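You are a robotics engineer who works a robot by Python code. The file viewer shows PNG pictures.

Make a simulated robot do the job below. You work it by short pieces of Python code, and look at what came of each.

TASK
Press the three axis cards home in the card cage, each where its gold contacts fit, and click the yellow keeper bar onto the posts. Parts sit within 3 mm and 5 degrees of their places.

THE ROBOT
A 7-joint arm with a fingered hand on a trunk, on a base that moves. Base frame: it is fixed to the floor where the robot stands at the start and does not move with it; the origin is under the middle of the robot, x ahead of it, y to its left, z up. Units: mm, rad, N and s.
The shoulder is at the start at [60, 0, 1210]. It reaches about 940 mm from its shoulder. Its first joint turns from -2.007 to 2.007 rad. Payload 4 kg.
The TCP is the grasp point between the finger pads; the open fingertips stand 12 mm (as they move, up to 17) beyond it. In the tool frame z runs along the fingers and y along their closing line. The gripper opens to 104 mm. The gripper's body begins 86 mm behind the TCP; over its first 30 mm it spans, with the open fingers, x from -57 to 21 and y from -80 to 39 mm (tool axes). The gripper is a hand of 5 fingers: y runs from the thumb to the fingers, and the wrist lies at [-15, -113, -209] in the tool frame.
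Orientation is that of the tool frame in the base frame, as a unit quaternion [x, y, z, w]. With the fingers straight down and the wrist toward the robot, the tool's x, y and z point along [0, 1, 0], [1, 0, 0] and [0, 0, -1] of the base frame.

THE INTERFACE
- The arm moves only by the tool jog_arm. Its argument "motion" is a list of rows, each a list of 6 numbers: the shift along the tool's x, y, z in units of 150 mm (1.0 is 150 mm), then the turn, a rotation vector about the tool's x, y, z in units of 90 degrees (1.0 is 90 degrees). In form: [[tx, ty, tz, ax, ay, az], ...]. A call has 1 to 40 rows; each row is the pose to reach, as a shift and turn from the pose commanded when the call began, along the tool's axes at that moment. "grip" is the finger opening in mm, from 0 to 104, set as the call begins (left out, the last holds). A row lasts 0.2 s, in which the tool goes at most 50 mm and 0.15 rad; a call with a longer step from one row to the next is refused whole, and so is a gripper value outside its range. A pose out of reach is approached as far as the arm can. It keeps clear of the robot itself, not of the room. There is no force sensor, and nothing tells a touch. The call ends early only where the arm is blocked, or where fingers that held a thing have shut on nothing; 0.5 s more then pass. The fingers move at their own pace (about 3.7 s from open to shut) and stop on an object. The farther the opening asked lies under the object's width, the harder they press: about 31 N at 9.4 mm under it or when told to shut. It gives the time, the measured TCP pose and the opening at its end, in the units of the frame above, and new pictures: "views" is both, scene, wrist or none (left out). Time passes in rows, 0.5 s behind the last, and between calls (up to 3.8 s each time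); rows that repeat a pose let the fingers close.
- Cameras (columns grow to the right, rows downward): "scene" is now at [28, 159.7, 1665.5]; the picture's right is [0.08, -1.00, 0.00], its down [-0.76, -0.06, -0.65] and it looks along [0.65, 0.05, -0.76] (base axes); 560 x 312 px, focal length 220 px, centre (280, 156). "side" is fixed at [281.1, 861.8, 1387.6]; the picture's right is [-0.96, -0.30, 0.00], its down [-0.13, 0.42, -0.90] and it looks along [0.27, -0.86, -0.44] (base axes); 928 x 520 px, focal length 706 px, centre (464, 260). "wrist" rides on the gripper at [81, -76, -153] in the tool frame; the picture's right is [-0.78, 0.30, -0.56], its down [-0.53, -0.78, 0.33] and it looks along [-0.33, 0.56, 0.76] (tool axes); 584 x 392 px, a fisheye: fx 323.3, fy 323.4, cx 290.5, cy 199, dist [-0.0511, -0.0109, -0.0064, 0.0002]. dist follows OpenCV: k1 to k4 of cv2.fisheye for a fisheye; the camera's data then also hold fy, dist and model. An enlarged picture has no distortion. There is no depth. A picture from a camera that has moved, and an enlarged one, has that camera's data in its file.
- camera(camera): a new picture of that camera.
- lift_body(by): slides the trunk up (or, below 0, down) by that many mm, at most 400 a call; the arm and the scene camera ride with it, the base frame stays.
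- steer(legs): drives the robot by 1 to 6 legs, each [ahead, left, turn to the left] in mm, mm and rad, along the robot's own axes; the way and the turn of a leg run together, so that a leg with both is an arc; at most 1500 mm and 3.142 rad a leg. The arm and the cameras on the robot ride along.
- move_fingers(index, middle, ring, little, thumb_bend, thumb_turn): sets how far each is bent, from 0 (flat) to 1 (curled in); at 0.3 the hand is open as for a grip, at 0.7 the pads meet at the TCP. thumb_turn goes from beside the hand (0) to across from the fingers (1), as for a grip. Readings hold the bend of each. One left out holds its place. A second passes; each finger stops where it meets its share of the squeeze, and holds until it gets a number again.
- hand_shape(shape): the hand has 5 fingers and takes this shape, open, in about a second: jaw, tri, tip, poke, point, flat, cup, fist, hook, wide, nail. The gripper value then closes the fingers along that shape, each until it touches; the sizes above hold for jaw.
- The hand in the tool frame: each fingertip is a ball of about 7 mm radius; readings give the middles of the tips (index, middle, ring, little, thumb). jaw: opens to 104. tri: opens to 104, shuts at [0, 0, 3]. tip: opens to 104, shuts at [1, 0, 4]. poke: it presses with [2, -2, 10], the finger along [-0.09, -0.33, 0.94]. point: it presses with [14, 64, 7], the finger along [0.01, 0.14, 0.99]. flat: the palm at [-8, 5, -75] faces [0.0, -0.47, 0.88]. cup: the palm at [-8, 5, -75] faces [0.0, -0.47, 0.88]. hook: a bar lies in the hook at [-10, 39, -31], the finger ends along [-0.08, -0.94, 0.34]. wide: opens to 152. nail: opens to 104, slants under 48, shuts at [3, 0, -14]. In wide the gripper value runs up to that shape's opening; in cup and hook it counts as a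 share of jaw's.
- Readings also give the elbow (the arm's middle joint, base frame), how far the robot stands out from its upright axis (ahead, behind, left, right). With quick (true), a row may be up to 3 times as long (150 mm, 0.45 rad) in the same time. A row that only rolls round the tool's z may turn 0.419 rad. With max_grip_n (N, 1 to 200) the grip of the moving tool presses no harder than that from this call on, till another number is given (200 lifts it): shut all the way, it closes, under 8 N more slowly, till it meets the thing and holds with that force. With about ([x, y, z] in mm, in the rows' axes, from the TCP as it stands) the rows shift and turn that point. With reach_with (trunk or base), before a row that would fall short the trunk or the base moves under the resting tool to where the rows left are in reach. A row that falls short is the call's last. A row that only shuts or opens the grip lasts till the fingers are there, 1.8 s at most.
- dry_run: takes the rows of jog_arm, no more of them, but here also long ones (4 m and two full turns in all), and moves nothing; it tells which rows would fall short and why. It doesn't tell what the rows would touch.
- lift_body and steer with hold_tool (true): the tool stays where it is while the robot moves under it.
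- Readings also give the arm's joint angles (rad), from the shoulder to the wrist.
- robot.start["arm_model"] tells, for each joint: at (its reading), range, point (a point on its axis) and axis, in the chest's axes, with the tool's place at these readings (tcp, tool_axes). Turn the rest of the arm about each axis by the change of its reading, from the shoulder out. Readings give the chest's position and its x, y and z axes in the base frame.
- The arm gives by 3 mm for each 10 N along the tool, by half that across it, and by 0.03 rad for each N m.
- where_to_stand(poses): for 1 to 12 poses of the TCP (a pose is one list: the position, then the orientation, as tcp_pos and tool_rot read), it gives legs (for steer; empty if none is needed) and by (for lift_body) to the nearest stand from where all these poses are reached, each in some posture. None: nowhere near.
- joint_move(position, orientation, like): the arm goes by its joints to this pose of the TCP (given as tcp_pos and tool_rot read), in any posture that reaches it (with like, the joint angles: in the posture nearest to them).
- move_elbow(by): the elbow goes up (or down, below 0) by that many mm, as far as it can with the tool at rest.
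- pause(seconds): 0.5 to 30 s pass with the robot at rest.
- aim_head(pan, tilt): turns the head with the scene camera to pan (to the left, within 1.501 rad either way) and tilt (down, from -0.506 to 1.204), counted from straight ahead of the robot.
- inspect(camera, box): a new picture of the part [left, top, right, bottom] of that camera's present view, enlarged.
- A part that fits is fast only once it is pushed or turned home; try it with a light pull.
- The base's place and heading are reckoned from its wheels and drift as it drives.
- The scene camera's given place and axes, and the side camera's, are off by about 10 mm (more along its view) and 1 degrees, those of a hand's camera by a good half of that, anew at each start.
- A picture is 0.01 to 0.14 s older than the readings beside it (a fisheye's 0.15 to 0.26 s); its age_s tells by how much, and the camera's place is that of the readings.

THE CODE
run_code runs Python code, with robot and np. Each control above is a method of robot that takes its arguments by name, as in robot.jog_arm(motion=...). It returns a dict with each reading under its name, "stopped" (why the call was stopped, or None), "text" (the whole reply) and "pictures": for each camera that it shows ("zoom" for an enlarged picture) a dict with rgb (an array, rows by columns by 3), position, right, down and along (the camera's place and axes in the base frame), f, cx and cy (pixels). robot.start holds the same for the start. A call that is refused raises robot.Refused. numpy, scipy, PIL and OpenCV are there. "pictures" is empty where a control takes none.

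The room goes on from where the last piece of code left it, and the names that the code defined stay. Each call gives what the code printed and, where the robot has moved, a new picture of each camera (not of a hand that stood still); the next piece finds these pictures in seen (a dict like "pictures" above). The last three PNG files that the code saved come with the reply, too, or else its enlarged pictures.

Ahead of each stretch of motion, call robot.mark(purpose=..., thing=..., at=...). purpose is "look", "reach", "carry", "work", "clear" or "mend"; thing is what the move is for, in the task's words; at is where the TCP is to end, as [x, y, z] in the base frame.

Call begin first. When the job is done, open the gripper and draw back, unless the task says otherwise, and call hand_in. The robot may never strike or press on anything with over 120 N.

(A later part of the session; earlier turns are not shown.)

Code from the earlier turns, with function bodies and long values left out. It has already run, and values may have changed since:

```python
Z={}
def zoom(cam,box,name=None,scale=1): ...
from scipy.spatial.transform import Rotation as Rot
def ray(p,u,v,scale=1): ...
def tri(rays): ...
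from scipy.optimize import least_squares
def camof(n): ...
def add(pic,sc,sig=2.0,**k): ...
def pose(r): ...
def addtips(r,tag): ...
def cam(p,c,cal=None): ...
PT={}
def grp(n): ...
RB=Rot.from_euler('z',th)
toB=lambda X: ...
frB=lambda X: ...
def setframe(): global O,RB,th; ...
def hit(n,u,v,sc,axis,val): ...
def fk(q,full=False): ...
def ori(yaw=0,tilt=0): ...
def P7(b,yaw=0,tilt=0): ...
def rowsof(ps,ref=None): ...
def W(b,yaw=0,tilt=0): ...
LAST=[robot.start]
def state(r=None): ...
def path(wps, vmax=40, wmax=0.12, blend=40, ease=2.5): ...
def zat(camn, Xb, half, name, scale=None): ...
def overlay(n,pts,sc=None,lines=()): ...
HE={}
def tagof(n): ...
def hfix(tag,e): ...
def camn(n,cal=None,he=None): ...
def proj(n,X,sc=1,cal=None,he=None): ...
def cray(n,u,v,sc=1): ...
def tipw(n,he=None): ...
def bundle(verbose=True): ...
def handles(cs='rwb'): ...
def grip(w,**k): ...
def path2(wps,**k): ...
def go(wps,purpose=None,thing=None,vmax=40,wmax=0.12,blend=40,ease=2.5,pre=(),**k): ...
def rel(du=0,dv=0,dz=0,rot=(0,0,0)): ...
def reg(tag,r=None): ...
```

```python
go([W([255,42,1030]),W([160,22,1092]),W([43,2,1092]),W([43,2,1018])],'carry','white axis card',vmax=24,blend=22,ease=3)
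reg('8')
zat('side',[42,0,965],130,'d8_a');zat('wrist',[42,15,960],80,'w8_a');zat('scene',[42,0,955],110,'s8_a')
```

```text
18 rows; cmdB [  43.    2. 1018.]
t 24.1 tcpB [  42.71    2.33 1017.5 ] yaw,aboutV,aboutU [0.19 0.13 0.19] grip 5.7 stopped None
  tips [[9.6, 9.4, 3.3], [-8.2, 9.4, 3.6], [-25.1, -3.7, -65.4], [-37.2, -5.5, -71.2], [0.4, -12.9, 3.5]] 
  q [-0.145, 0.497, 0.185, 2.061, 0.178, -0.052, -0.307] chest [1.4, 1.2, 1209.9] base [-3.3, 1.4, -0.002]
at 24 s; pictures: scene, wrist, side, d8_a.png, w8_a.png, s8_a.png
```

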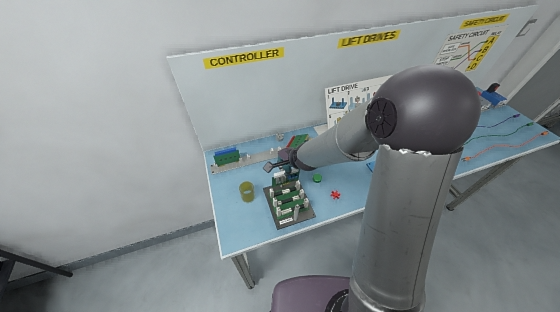

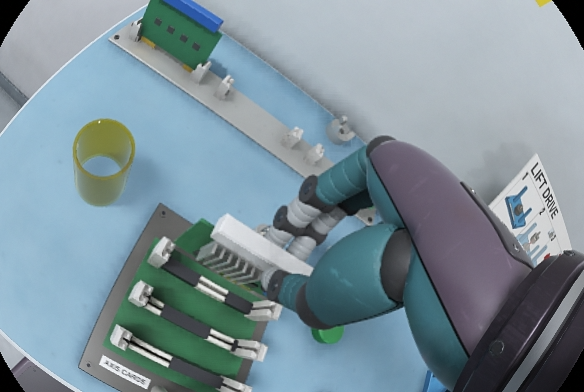

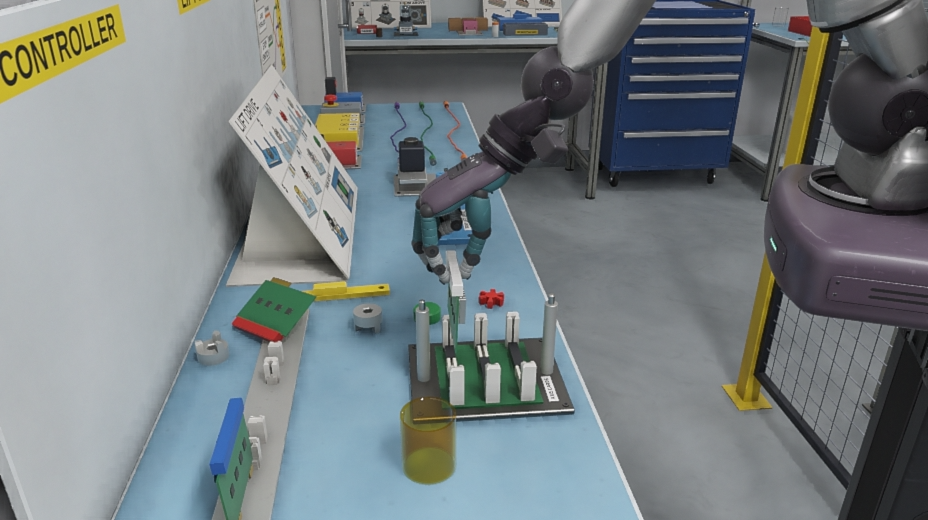

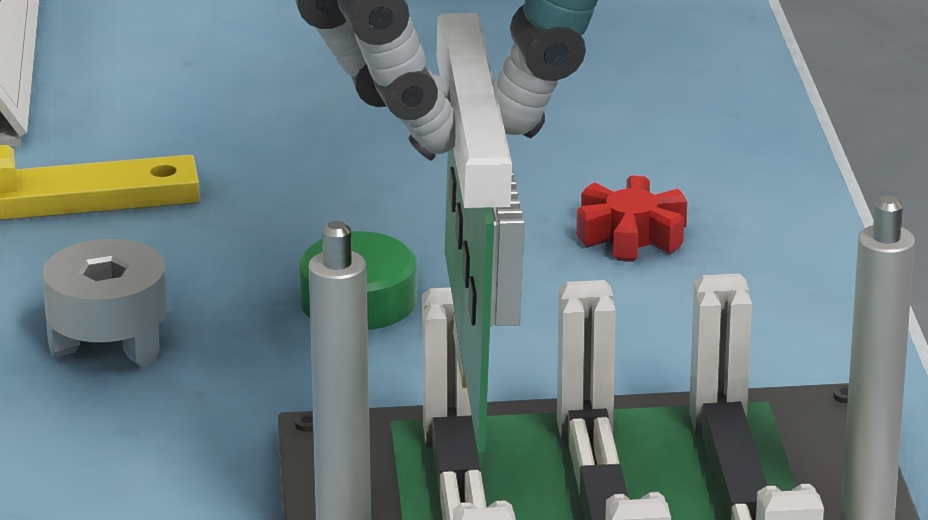

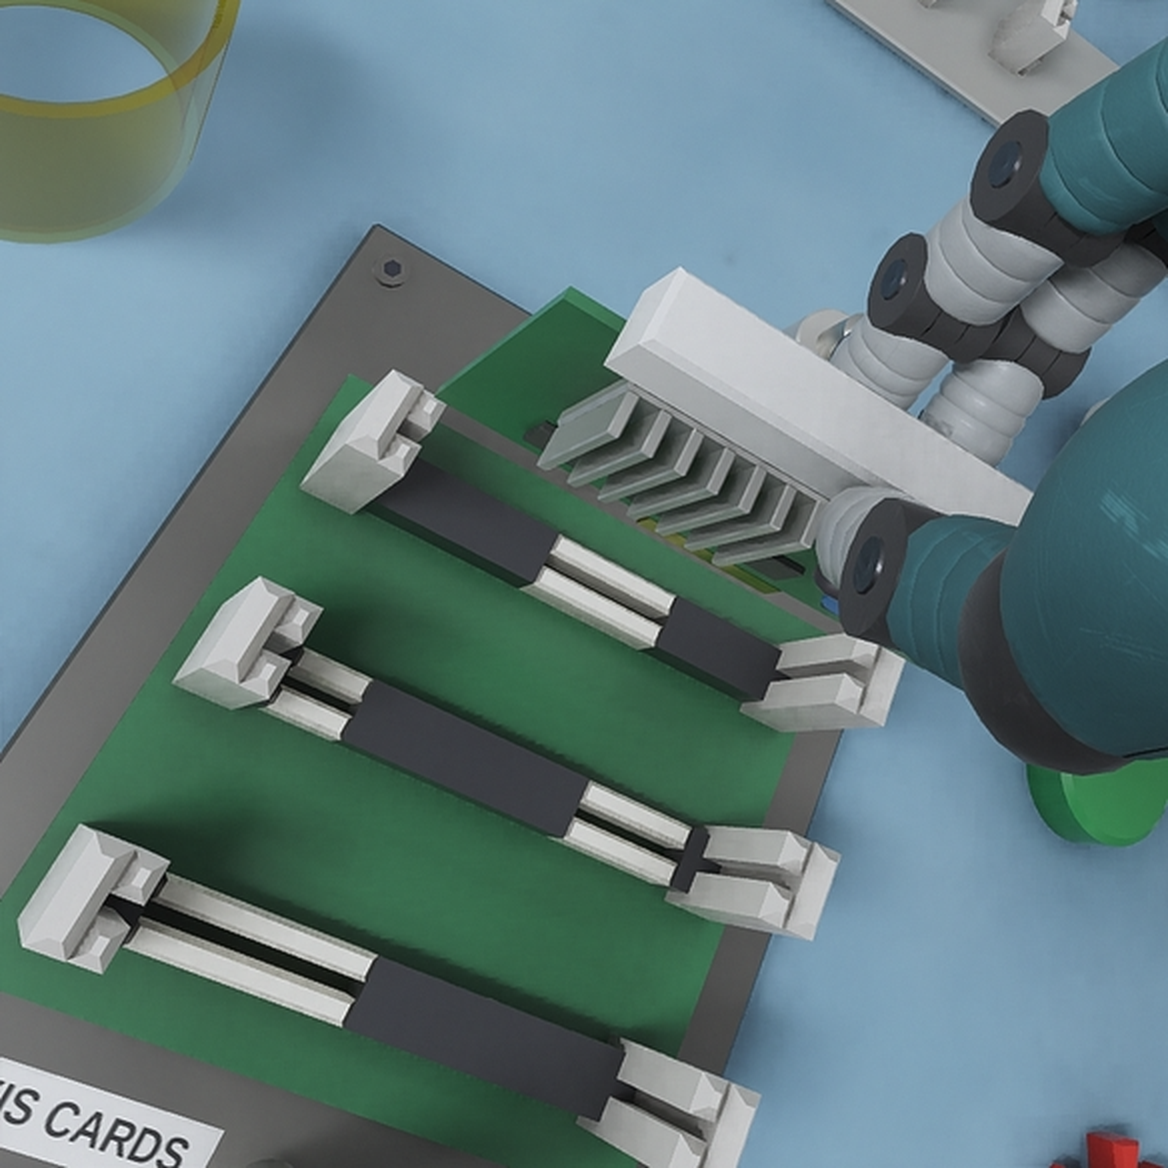

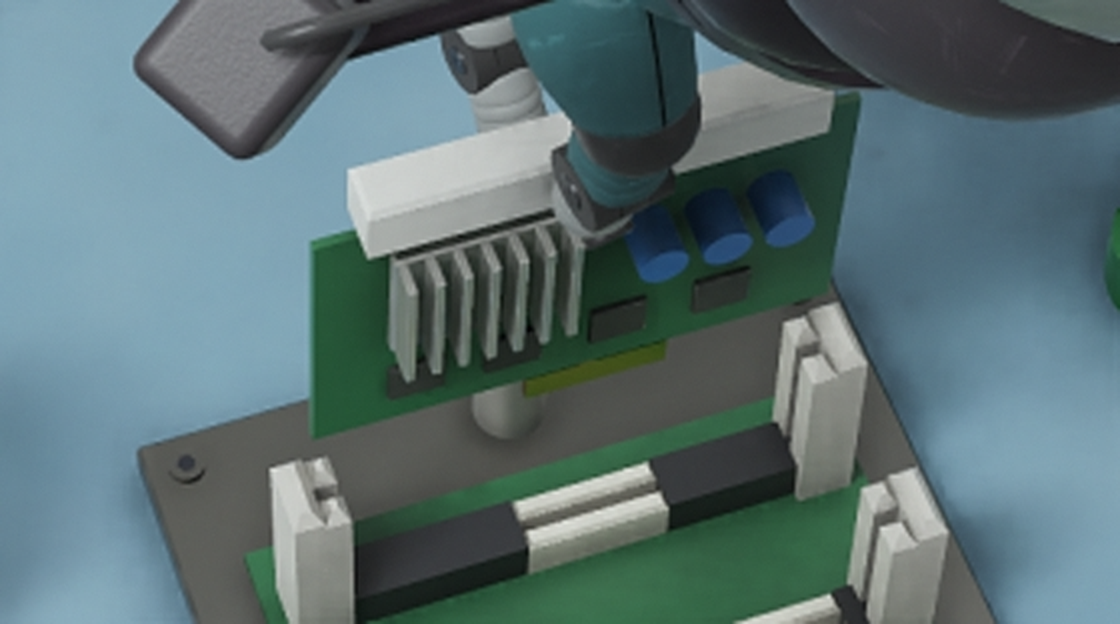

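```python
SC={'d':1,'s':2,'w':2}
def fixview(n,**obs):
    X=np.array([PT[k] for k in obs]);uv=np.array(list(obs.values()),float)
    if n[0]=='w':
        t=tagof(n)
        f=lambda e:np.r_[((proj(n,X,2,None,{t:e})-uv)/2.5).ravel(),e/[1.5,1.5,1.5,.003,.003,.003]]
        HE[t]=least_squares(f,np.zeros(6),x_scale=[1,1,1,.003,.003,.003]).x
        print('hand err',RB.inv().apply(HE[t][:3]),np.degrees(RB.inv().apply(HE[t][3:])),'res',np.abs(proj(n,X,2)-uv).max())
    else:
        e=(uv-proj(n,X,SC[n[0]]));m=e.mean(0)/SC[n[0]];Z[n]=dict(Z[n]);Z[n]['cx']+=m[0];Z[n]['cy']+=m[1];print('shift',n,e)
def fitobj(obs,p0,R0=None,prior=None):
    R0=R0 or Rot.identity()
    def f(x):
        R=Rot.from_rotvec(x[3:])*R0
        r=[proj(n,frB(x[:3]+R.apply(m)),SC[n[0]])-uv for n,m,uv in obs]
        return np.concatenate(r)/2
    s=least_squares(f,np.r_[p0,0,0,0],x_scale=[1,1,1,.01,.01,.01],loss='soft_l1')
    R=Rot.from_rotvec(s.x[3:])*R0
    print('pos',s.x[:3],'rot(u,v,z)',np.degrees(s.x[3:]),'res',np.round(np.abs(s.fun*2).reshape(-1,2).max(1),1))
    return s.x[:3],R
def boxe(lo,hi):
    E=[]
    for ax in range(3):
        o=[k for k in range(3) if k!=ax]
        for a in(lo,hi):
            for b in(lo,hi):
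                p=np.zeros(3);p[o[0]]=a[o[0]];p[o[1]]=b[o[1]];q=p.copy();p[ax]=lo[ax];q[ax]=hi[ax];E.append((p,q))
    return E
CARD=boxe([-1.2,-55,0],[1.2,55,70])+boxe([-6,-46,70],[6,46,83])
def lines(E,ps): return [(frB(ps[0]+ps[1].apply(a)),frB(ps[0]+ps[1].apply(b))) for a,b in E]
fixview('w8_a',scrFL=(392,268),sFa=(535,582),sFb=(655,648),sMa=(340,740),sMb=(564,839),sNb=(343,1027))
fixview('s8_a',scrFL=(186,462))
for nm,a in {'BL':[cray('d8_a',486,451),cray('s8_a',313,438,2)],'TL':[cray('d8_a',493,221),cray('s8_a',314,248,2),cray('w8_a',561,297,2)],'hNLb':[cray('d8_a',510,205),cray('s8_a',367,258,2),cray('w8_a',604,364,2)],
 'gL_out_near':[cray('d_c3',212,173),cray('w8_a',343,448,2),cray('s8_a',301,537,2)],'gL_top_near':[cray('d_c3',199,146),cray('w8_a',357,440,2)],'gL_top_far':[cray('d_c3',135,149),cray('w8_a',398,379,2)],
 'gR_railN':[cray('d_c1',465,290),cray('w8_a',861,688,2),cray('s8_a',815,358,2)],'gR_railF':[cray('d_c1',401,295),cray('w8_a',874,648,2),cray('s8_a',797,321,2)],
 'gL_railN':[cray('d_c3',188,139),cray('w8_a',399,449,2),cray('s8_a',335,500,2)],'gL_railF':[cray('d_c3',139,142),cray('w8_a',427,406,2),cray('s8_a',318,461,2)]}.items():
    x,e=tri(a);print(nm,toB(x),e)
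cp=fitobj([('d8_a',[-1.2,55,0],(486,451)),('d8_a',[-1.2,55,70],(493,221)),('d8_a',[-6,46,70],(510,205)),('d8_a',[6,46,70],(466,207)),('d8_a',[-6,46,83],(511,163)),('d8_a',[5,-45,84],(440,14)),('d8_a',[-5,-45,84],(476,13)),
('s8_a',[-1.2,55,0],(313,438)),('s8_a',[-1.2,55,70],(314,248)),('s8_a',[-1.2,-55,70],(861,97)),('s8_a',[-6,46,70],(367,258)),('s8_a',[-6,-46,70],(830,131)),('s8_a',[-1.2,-55,0],(833,290)),
('w8_a',[-6,46,70],(604,364)),('w8_a',[6,46,83],(681,266)),('w8_a',[1.2,55,70],(570,286))],[42,0,940])
for n in('d8_a','w8_a','s8_a'):overlay(n,[],lines=lines(CARD,cp))
```

```text
hand err [ 0.94 -0.65  0.86] [-0.04  0.01  0.06] res 3.5991924818051757
shift s8_a [[ 0.93 -0.24]]
BL [ 41.98  55.12 938.18] [0.1, 0.1]
TL [  39.88   54.43 1007.94] [0.5, 0.9, 0.6]
hNLb [  34.77   45.51 1007.61] [0.2, 0.9, 0.7]
gL_out_near [ 34.    61.09 917.26] [0.5, 0.5, 0.6]
gL_top_near [ 35.9   60.37 922.94] [0.9, 0.9]
gL_top_far [ 48.32  60.23 923.22] [0.3, 0.3]
gR_railN [ 37.84 -51.57 920.96] [0.3, 1.0, 0.7]
gR_railF [ 47.15 -51.53 920.73] [0.1, 0.5, 0.4]
gL_railN [ 37.93  52.76 919.73] [0.1, 0.5, 0.5]
gL_railF [ 47.29  52.91 919.94] [0.1, 0.2, 0.2]
pos [ 42.93   0.   937.25] rot(u,v,z) [ 0.56 -1.77 -0.45] res [1.2 1.9 1.2 2.9 1.1 1.8 0.6 0.4 4.4 2.3 6.1 3.9 3.7 3.1 1.9 0.9]
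at 24 s; pictures: d8_a.png, w8_a.png, s8_a.png
```

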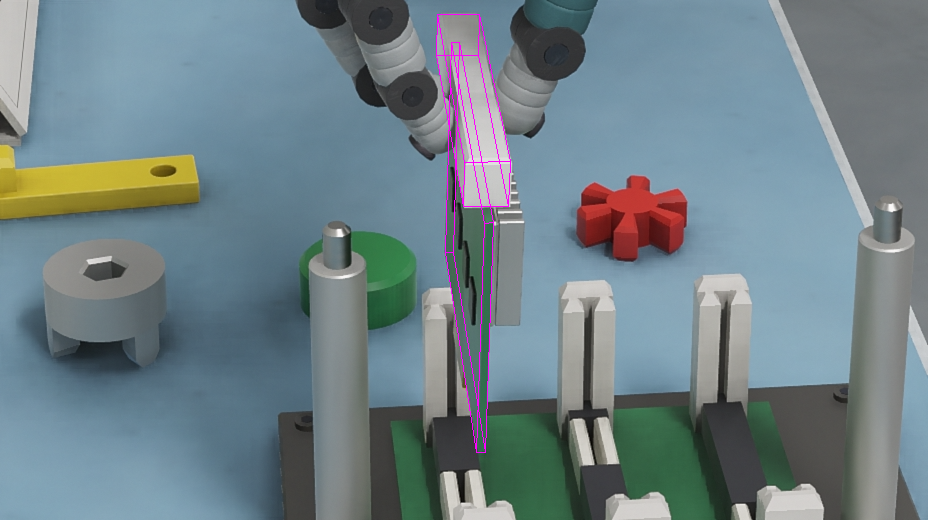

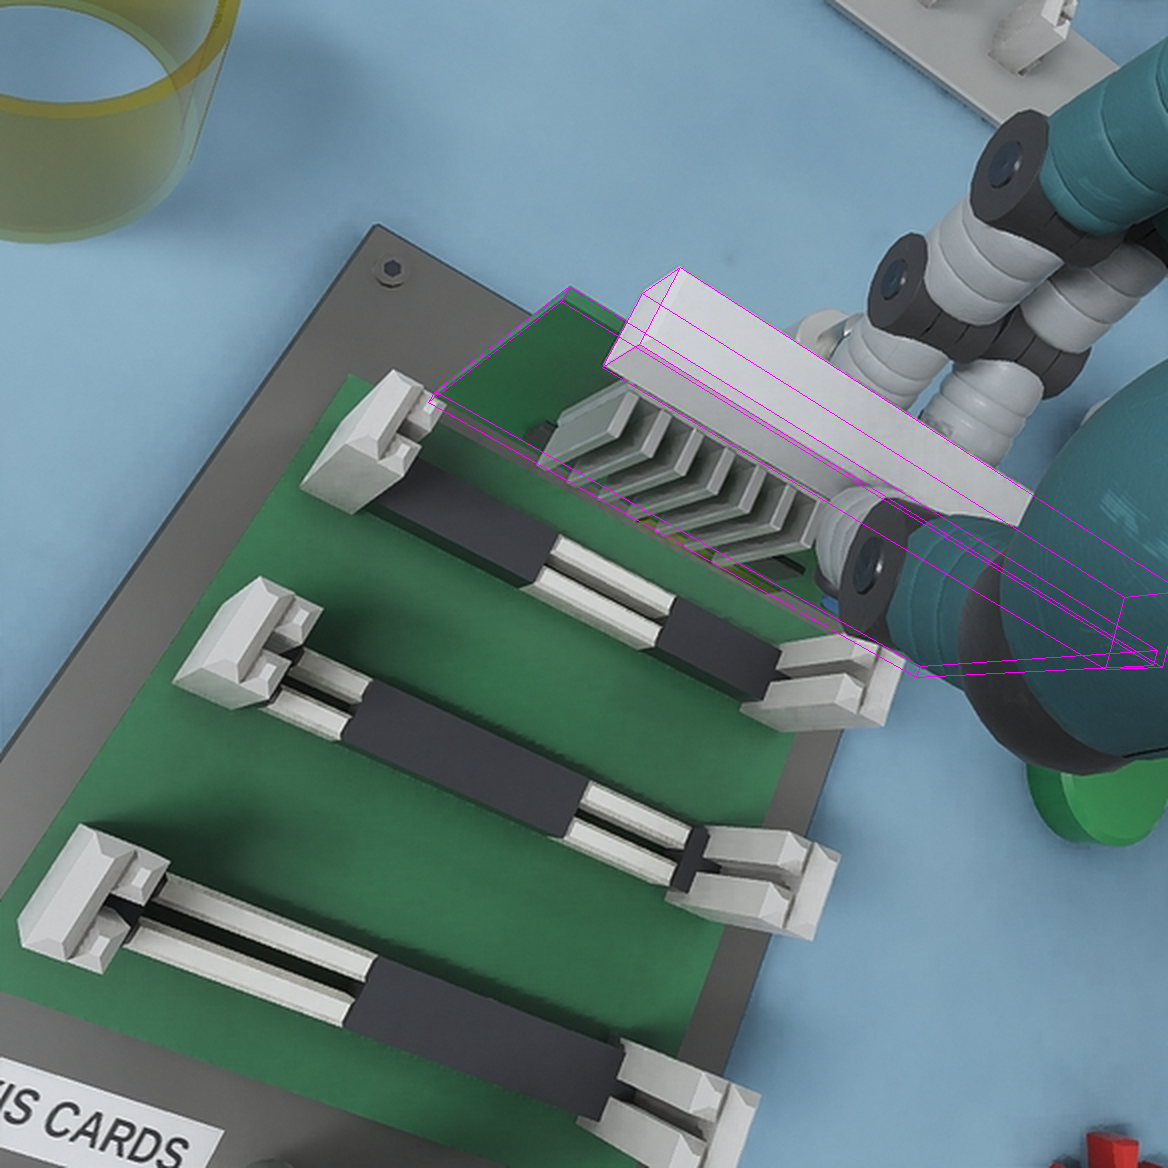

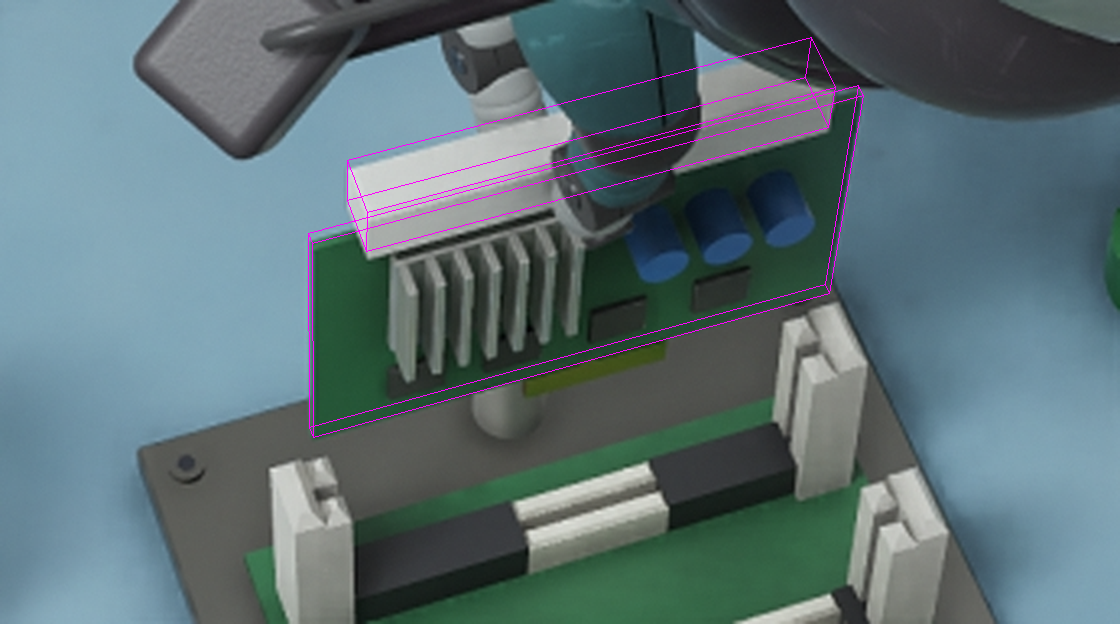

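```python
go([],pre=[rel(-0.3,0.3,-3,(-.2,0,.2)),rel(-0.4,0.6,-7,(-.3,0,.3))]+[rel(-0.4+max(0,(-z-22))*.1,0.6,z,(-.3,0,.3)) for z in(-11,-15,-18,-21,-24,-27,-30)])
reg('9')
zat('side',[42,0,945],130,'d9_a');zat('wrist',[42,15,930],80,'w9_a');zat('scene',[42,0,930],110,'s9_a')
```

```text
9 rows; cmdB [ 43.4   2.6 988. ]
t 26.3 tcpB [ 43.52   3.72 987.2 ] yaw,aboutV,aboutU [ 0.13 -0.06 -0.51] grip 5.7 stopped None
  tips [[9.6, 9.4, 3.3], [-8.3, 10.8, 3.6], [-25.1, -3.7, -65.4], [-37.2, -5.5, -71.2], [0.4, -12.9, 3.5]] 
  q [-0.162, 0.581, 0.175, 2.061, 0.169, -0.143, -0.307] chest [1.5, 1.2, 1209.9] base [-3.3, 1.4, -0.002]
at 26 s; pictures: scene, wrist, side, d9_a.png, w9_a.png, s9_a.png
```

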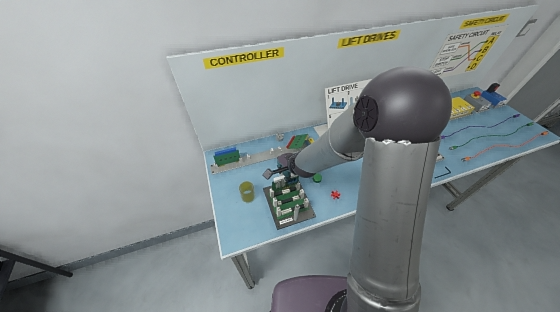

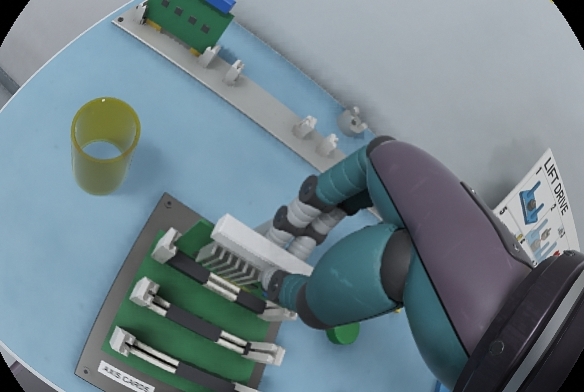

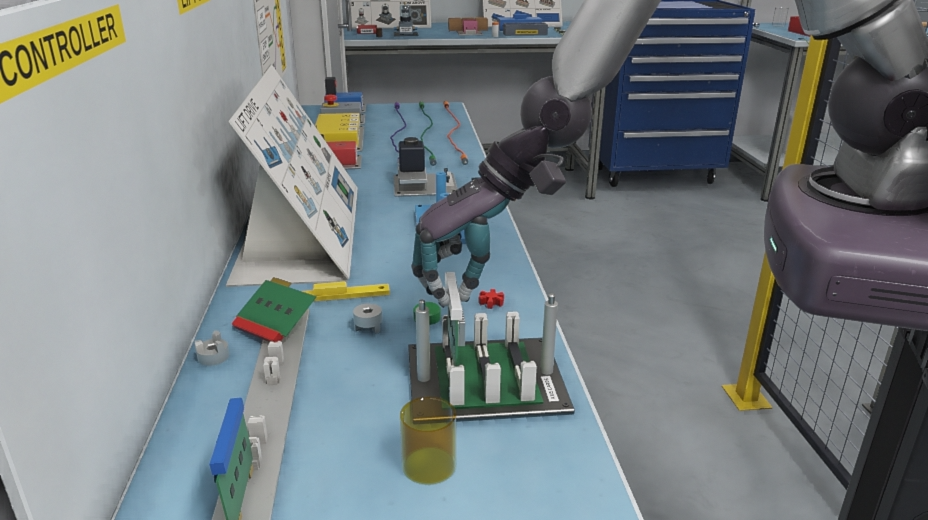

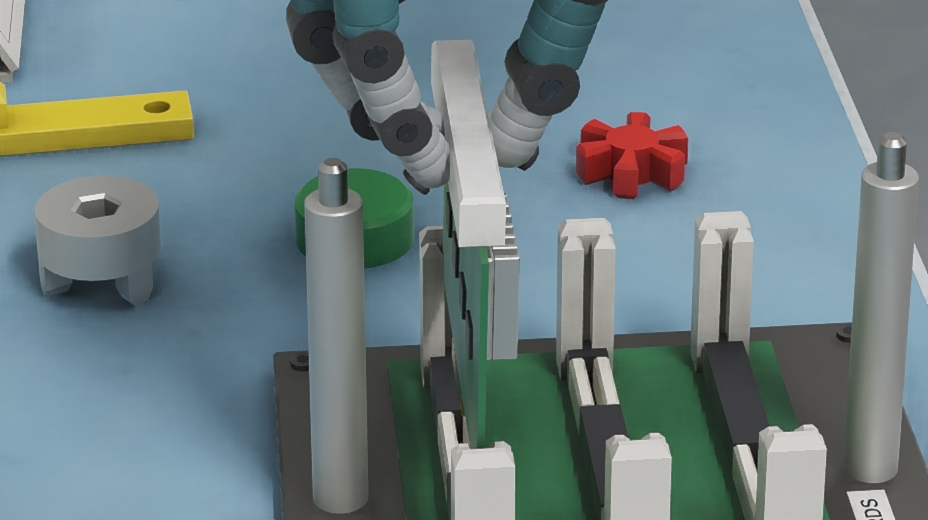

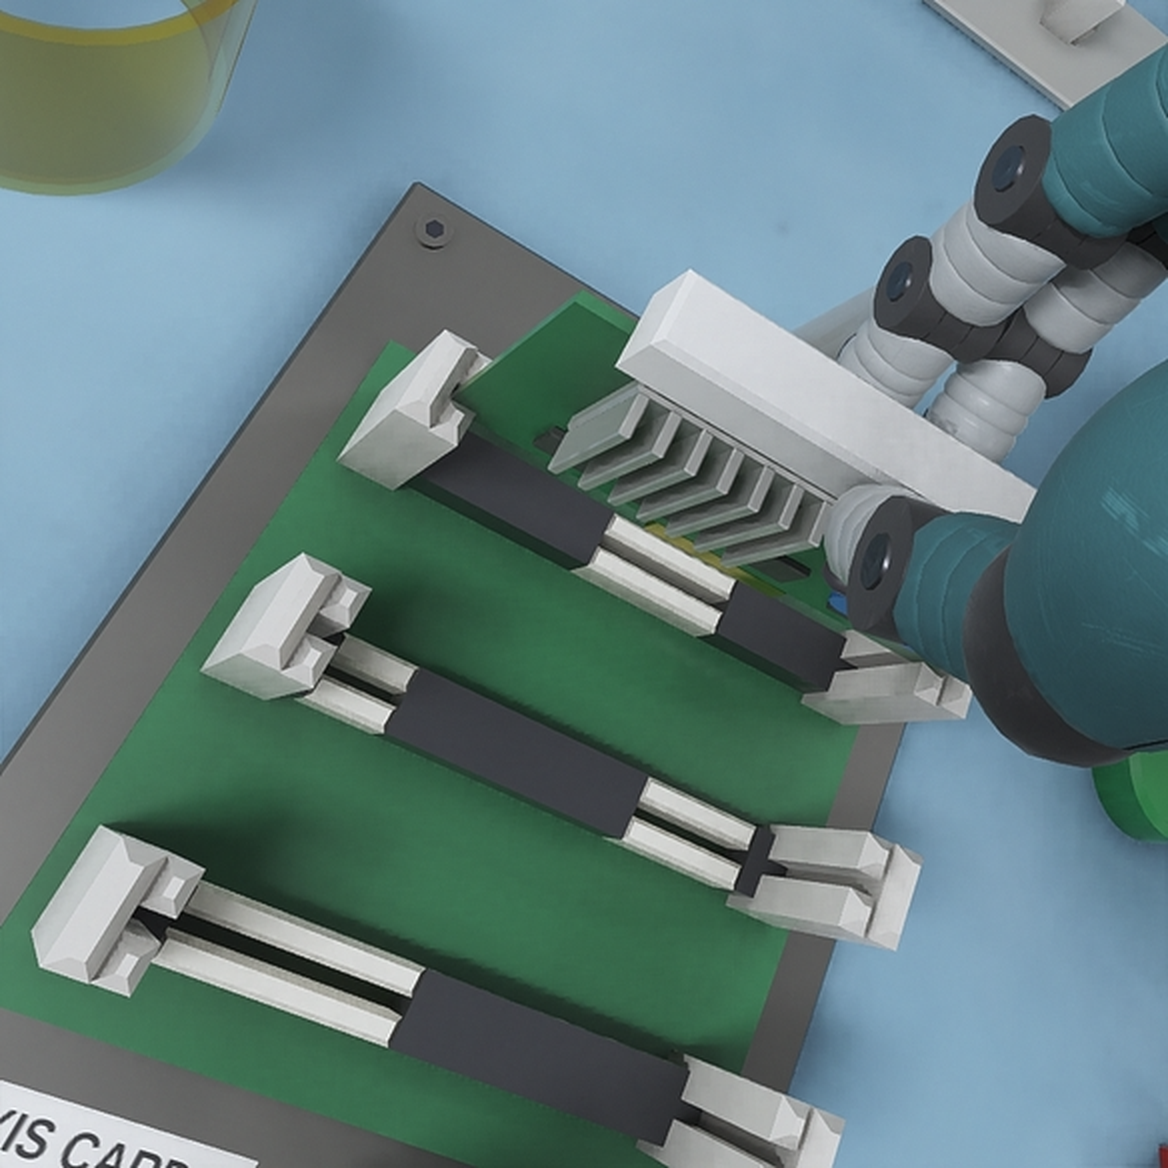

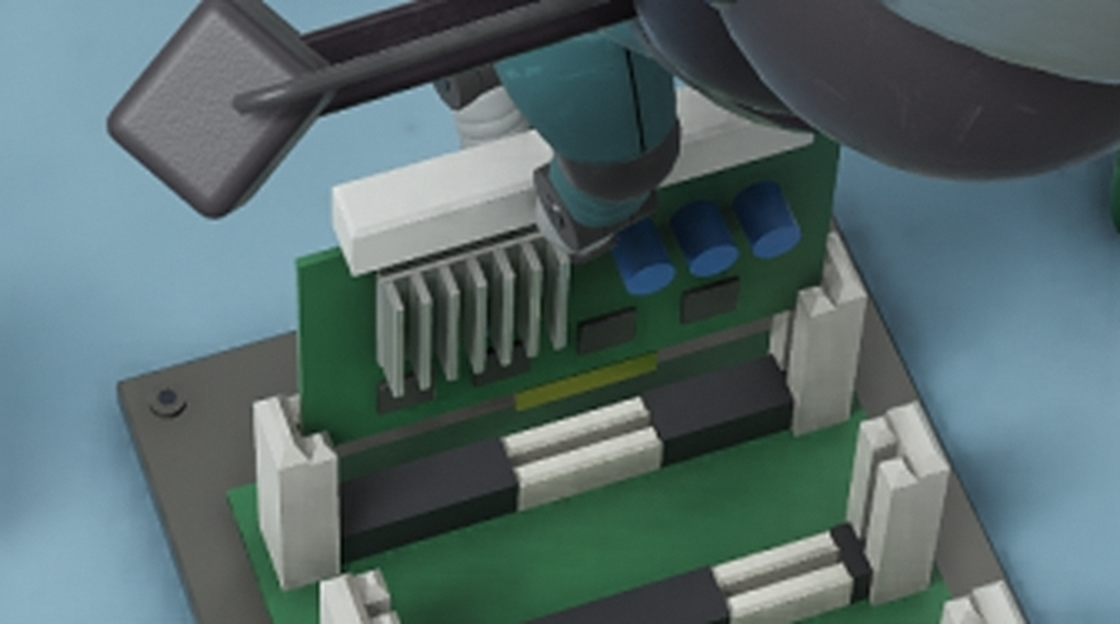

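```python
go([],'work','white axis card',pre=[rel(0.4,-0.3,z) for z in(-3,-7,-11,-15,-18,-20,-22,-24)])
reg('10')
zat('side',[45,20,965],70,'d10_a');zat('wrist',[42,15,900],70,'w10_a');zat('scene',[42,0,915],110,'s10_a')
seat=lambda u,z=881.5:(np.array([u,0.3,z]),Rot.identity())
overlay('d10_a',[],lines=lines(CARD,seat(42.5)))
```

```text
8 rows; cmdB [ 43.8   2.3 964. ]
t 28.3 tcpB [ 41.89   0.39 966.5 ] yaw,aboutV,aboutU [ 0.12 -0.63 -0.54] grip 5.2 stopped None
  tips [[9.6, 9.4, 3.3], [-8.5, 8.6, 4.9], [-25.1, -3.7, -65.4], [-37.2, -5.5, -71.2], [0.4, -12.9, 3.5]] 
  q [-0.147, 0.646, 0.188, 2.059, 0.154, -0.213, -0.305] chest [0.7, 1.3, 1210.1] base [-3.3, 1.3, -0.002]
at 28 s; pictures: scene, wrist, side, w10_a.png, s10_a.png, d10_a.png
```

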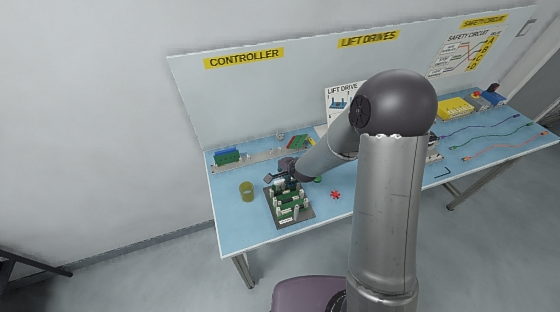

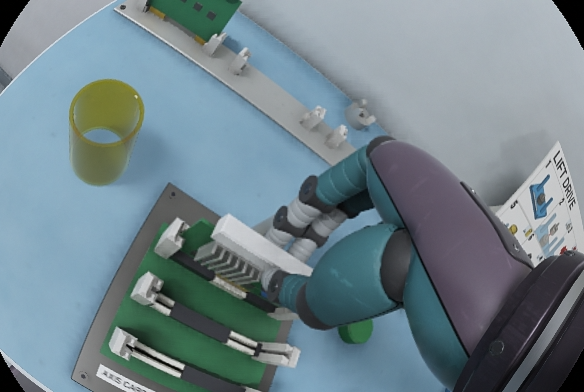

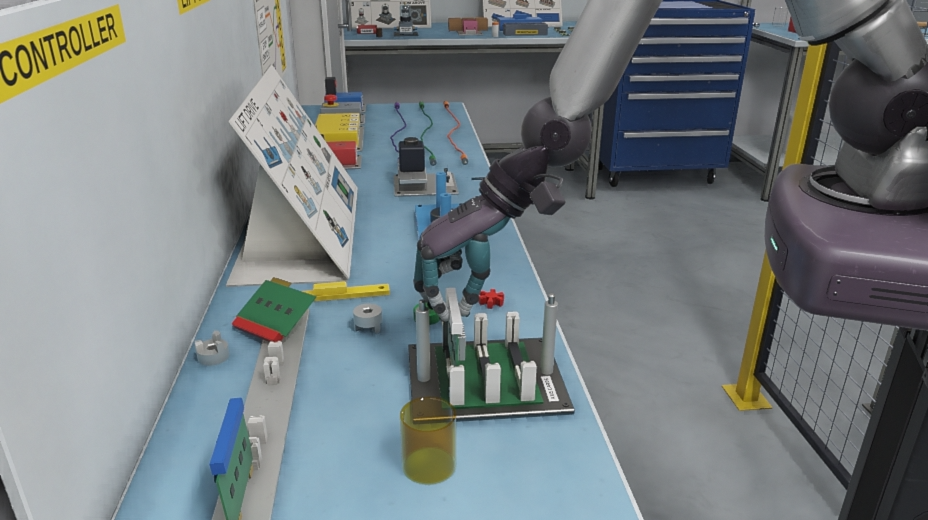

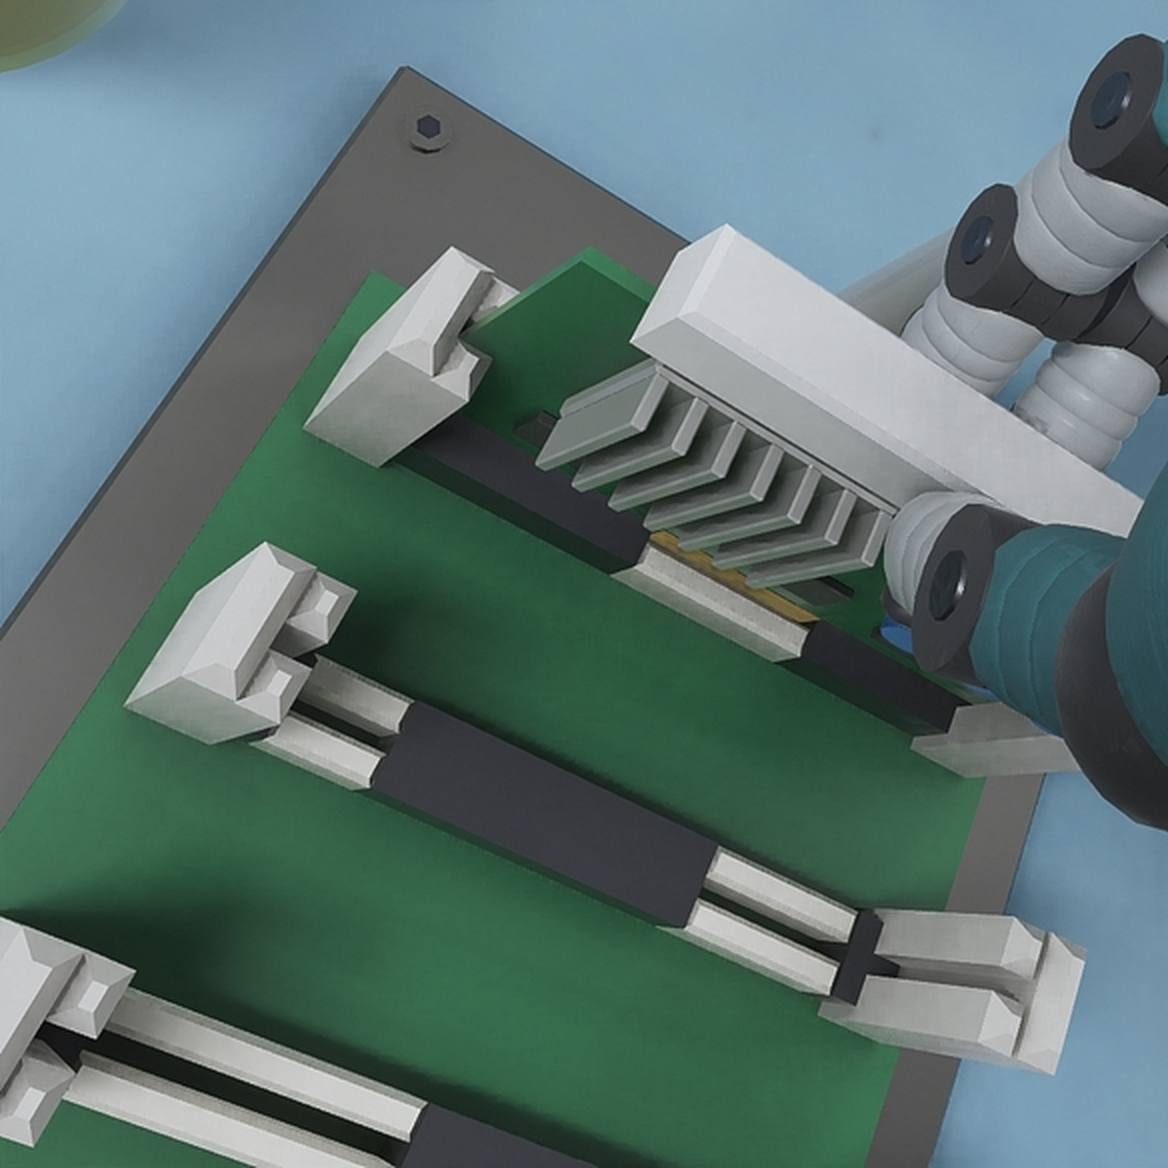

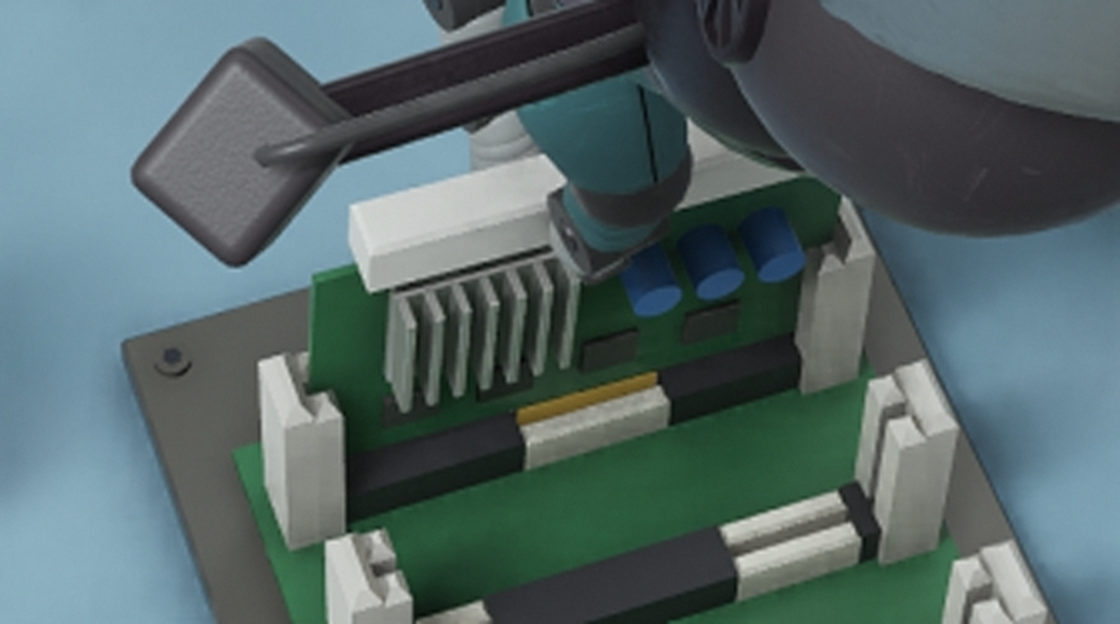

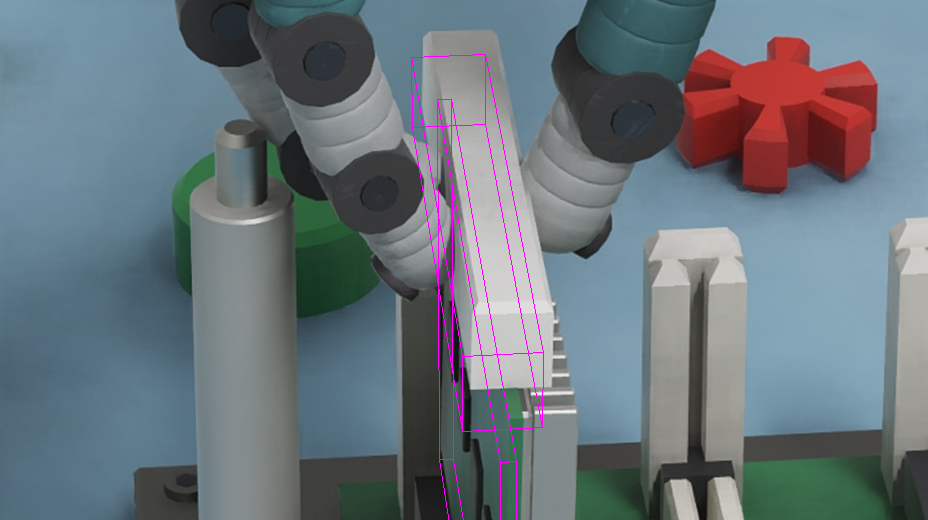

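```python
go([],pre=[rel(*d) for d in((.5,.5,0),(1,1,-1),(1.3,1.3,-3),(1.6,1.6,-5),(1.8,1.8,-7),(2,2,-9))],grip=0,max_grip_n=28)
reg('11')
zat('side',[45,20,965],70,'d11_a');zat('wrist',[42,15,900],70,'w11_a');zat('scene',[42,0,915],110,'s11_a')
overlay('d11_a',[],lines=lines(CARD,seat(42.5)))
```

```text
6 rows; cmdB [ 45.8   4.3 955. ]
t 30.1 tcpB [ 45.23   2.89 961.9 ] yaw,aboutV,aboutU [-0.29 -0.82 -0.42] grip 3.3 stopped None
  tips [[7.7, 8.5, 4.6], [-12.0, 7.2, 4.2], [-25.1, -3.7, -65.4], [-37.2, -5.5, -71.2], [0.4, -12.9, 3.5]] 
  q [-0.159, 0.667, 0.182, 2.049, 0.161, -0.225, -0.304] chest [-0.1, 0.1, 1210.4] base [-3.4, 1.3, -0.002]
at 30 s; pictures: scene, wrist, side, w11_a.png, s11_a.png, d11_a.png
```

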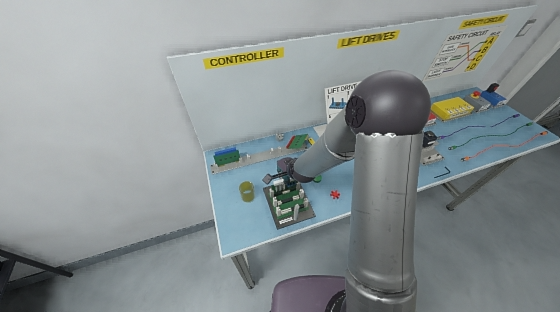

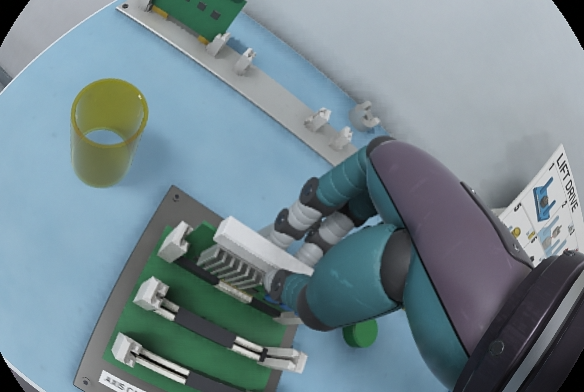

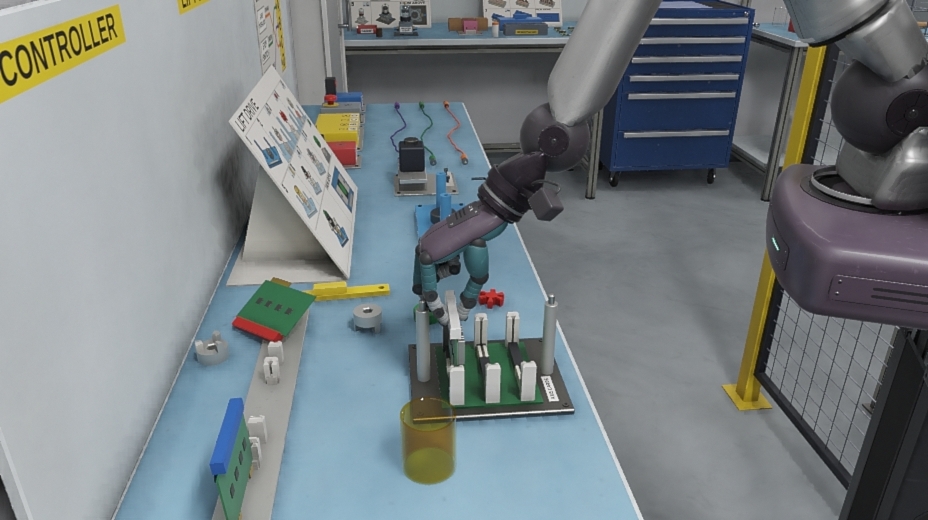

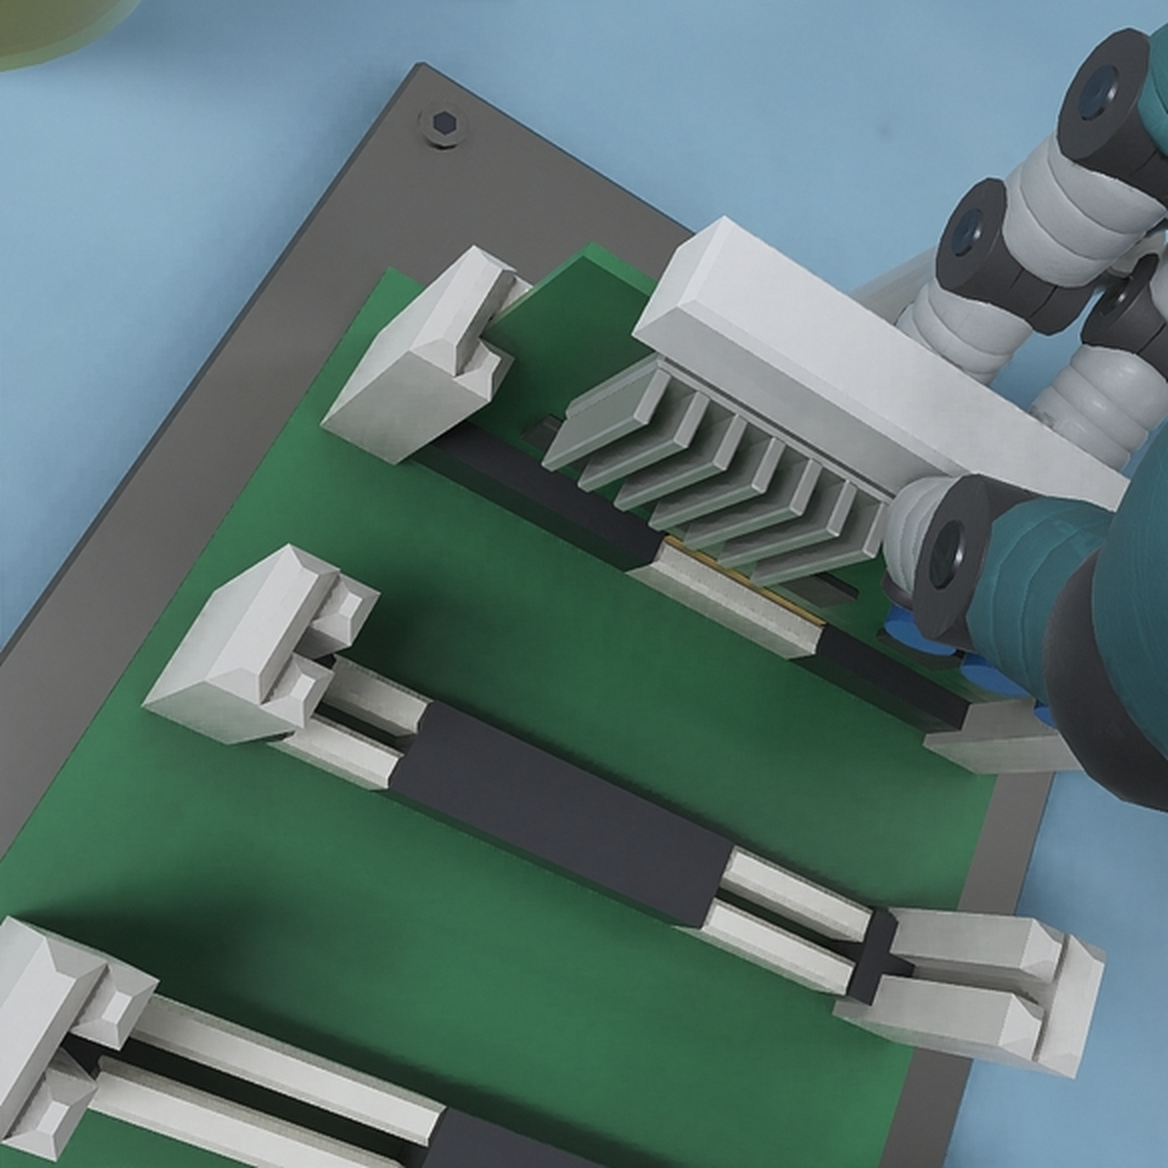

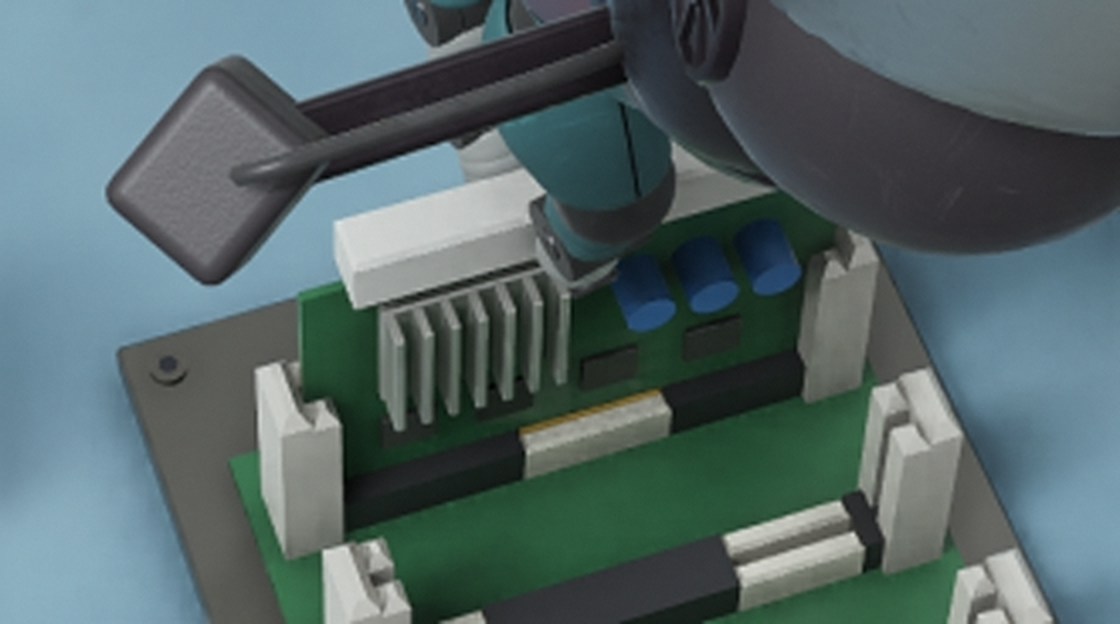

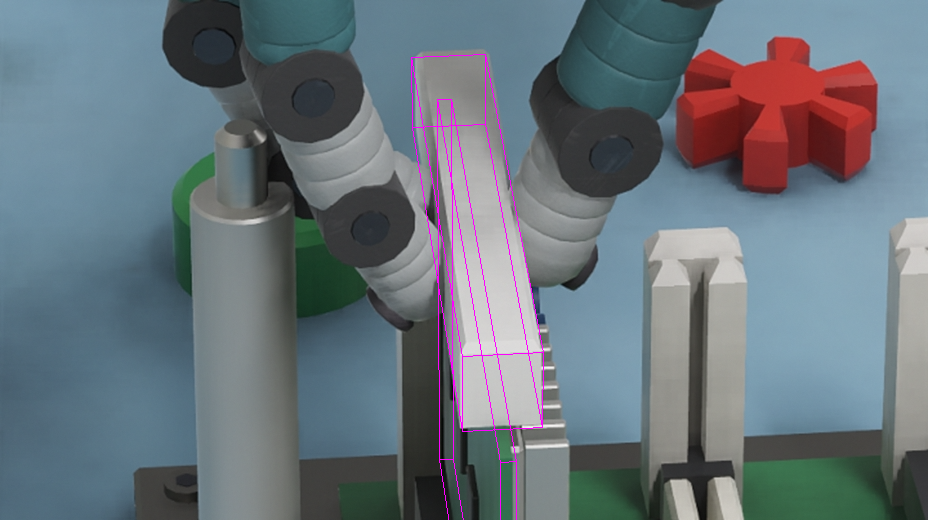

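```python
go([],pre=[rel(*d) for d in((-.5,-.5,3),(-1,-1,7),(-1.5,-1.6,10),(-1.7,-1.8,11.5))])
reg('12')
zat('side',[45,20,965],70,'d12_a')
overlay('d12_a',[],lines=lines(CARD,seat(42.5)))
```

```text
4 rows; cmdB [ 44.1   2.5 966.5]
t 31.1 tcpB [ 44.89   2.6  962.7 ] yaw,aboutV,aboutU [-0.38 -0.28 -0.22] grip 2.9 stopped None
  tips [[7.7, 8.5, 4.6], [-11.4, 7.4, 4.8], [-25.1, -3.7, -65.4], [-37.2, -5.5, -71.2], [1.3, -11.9, 2.5]] 
  q [-0.152, 0.653, 0.185, 2.058, 0.159, -0.215, -0.3] chest [2.3, 0.2, 1210.1] base [-3.2, 1.5, -0.002]
at 31 s; pictures: scene, wrist, side, d12_a.png
```

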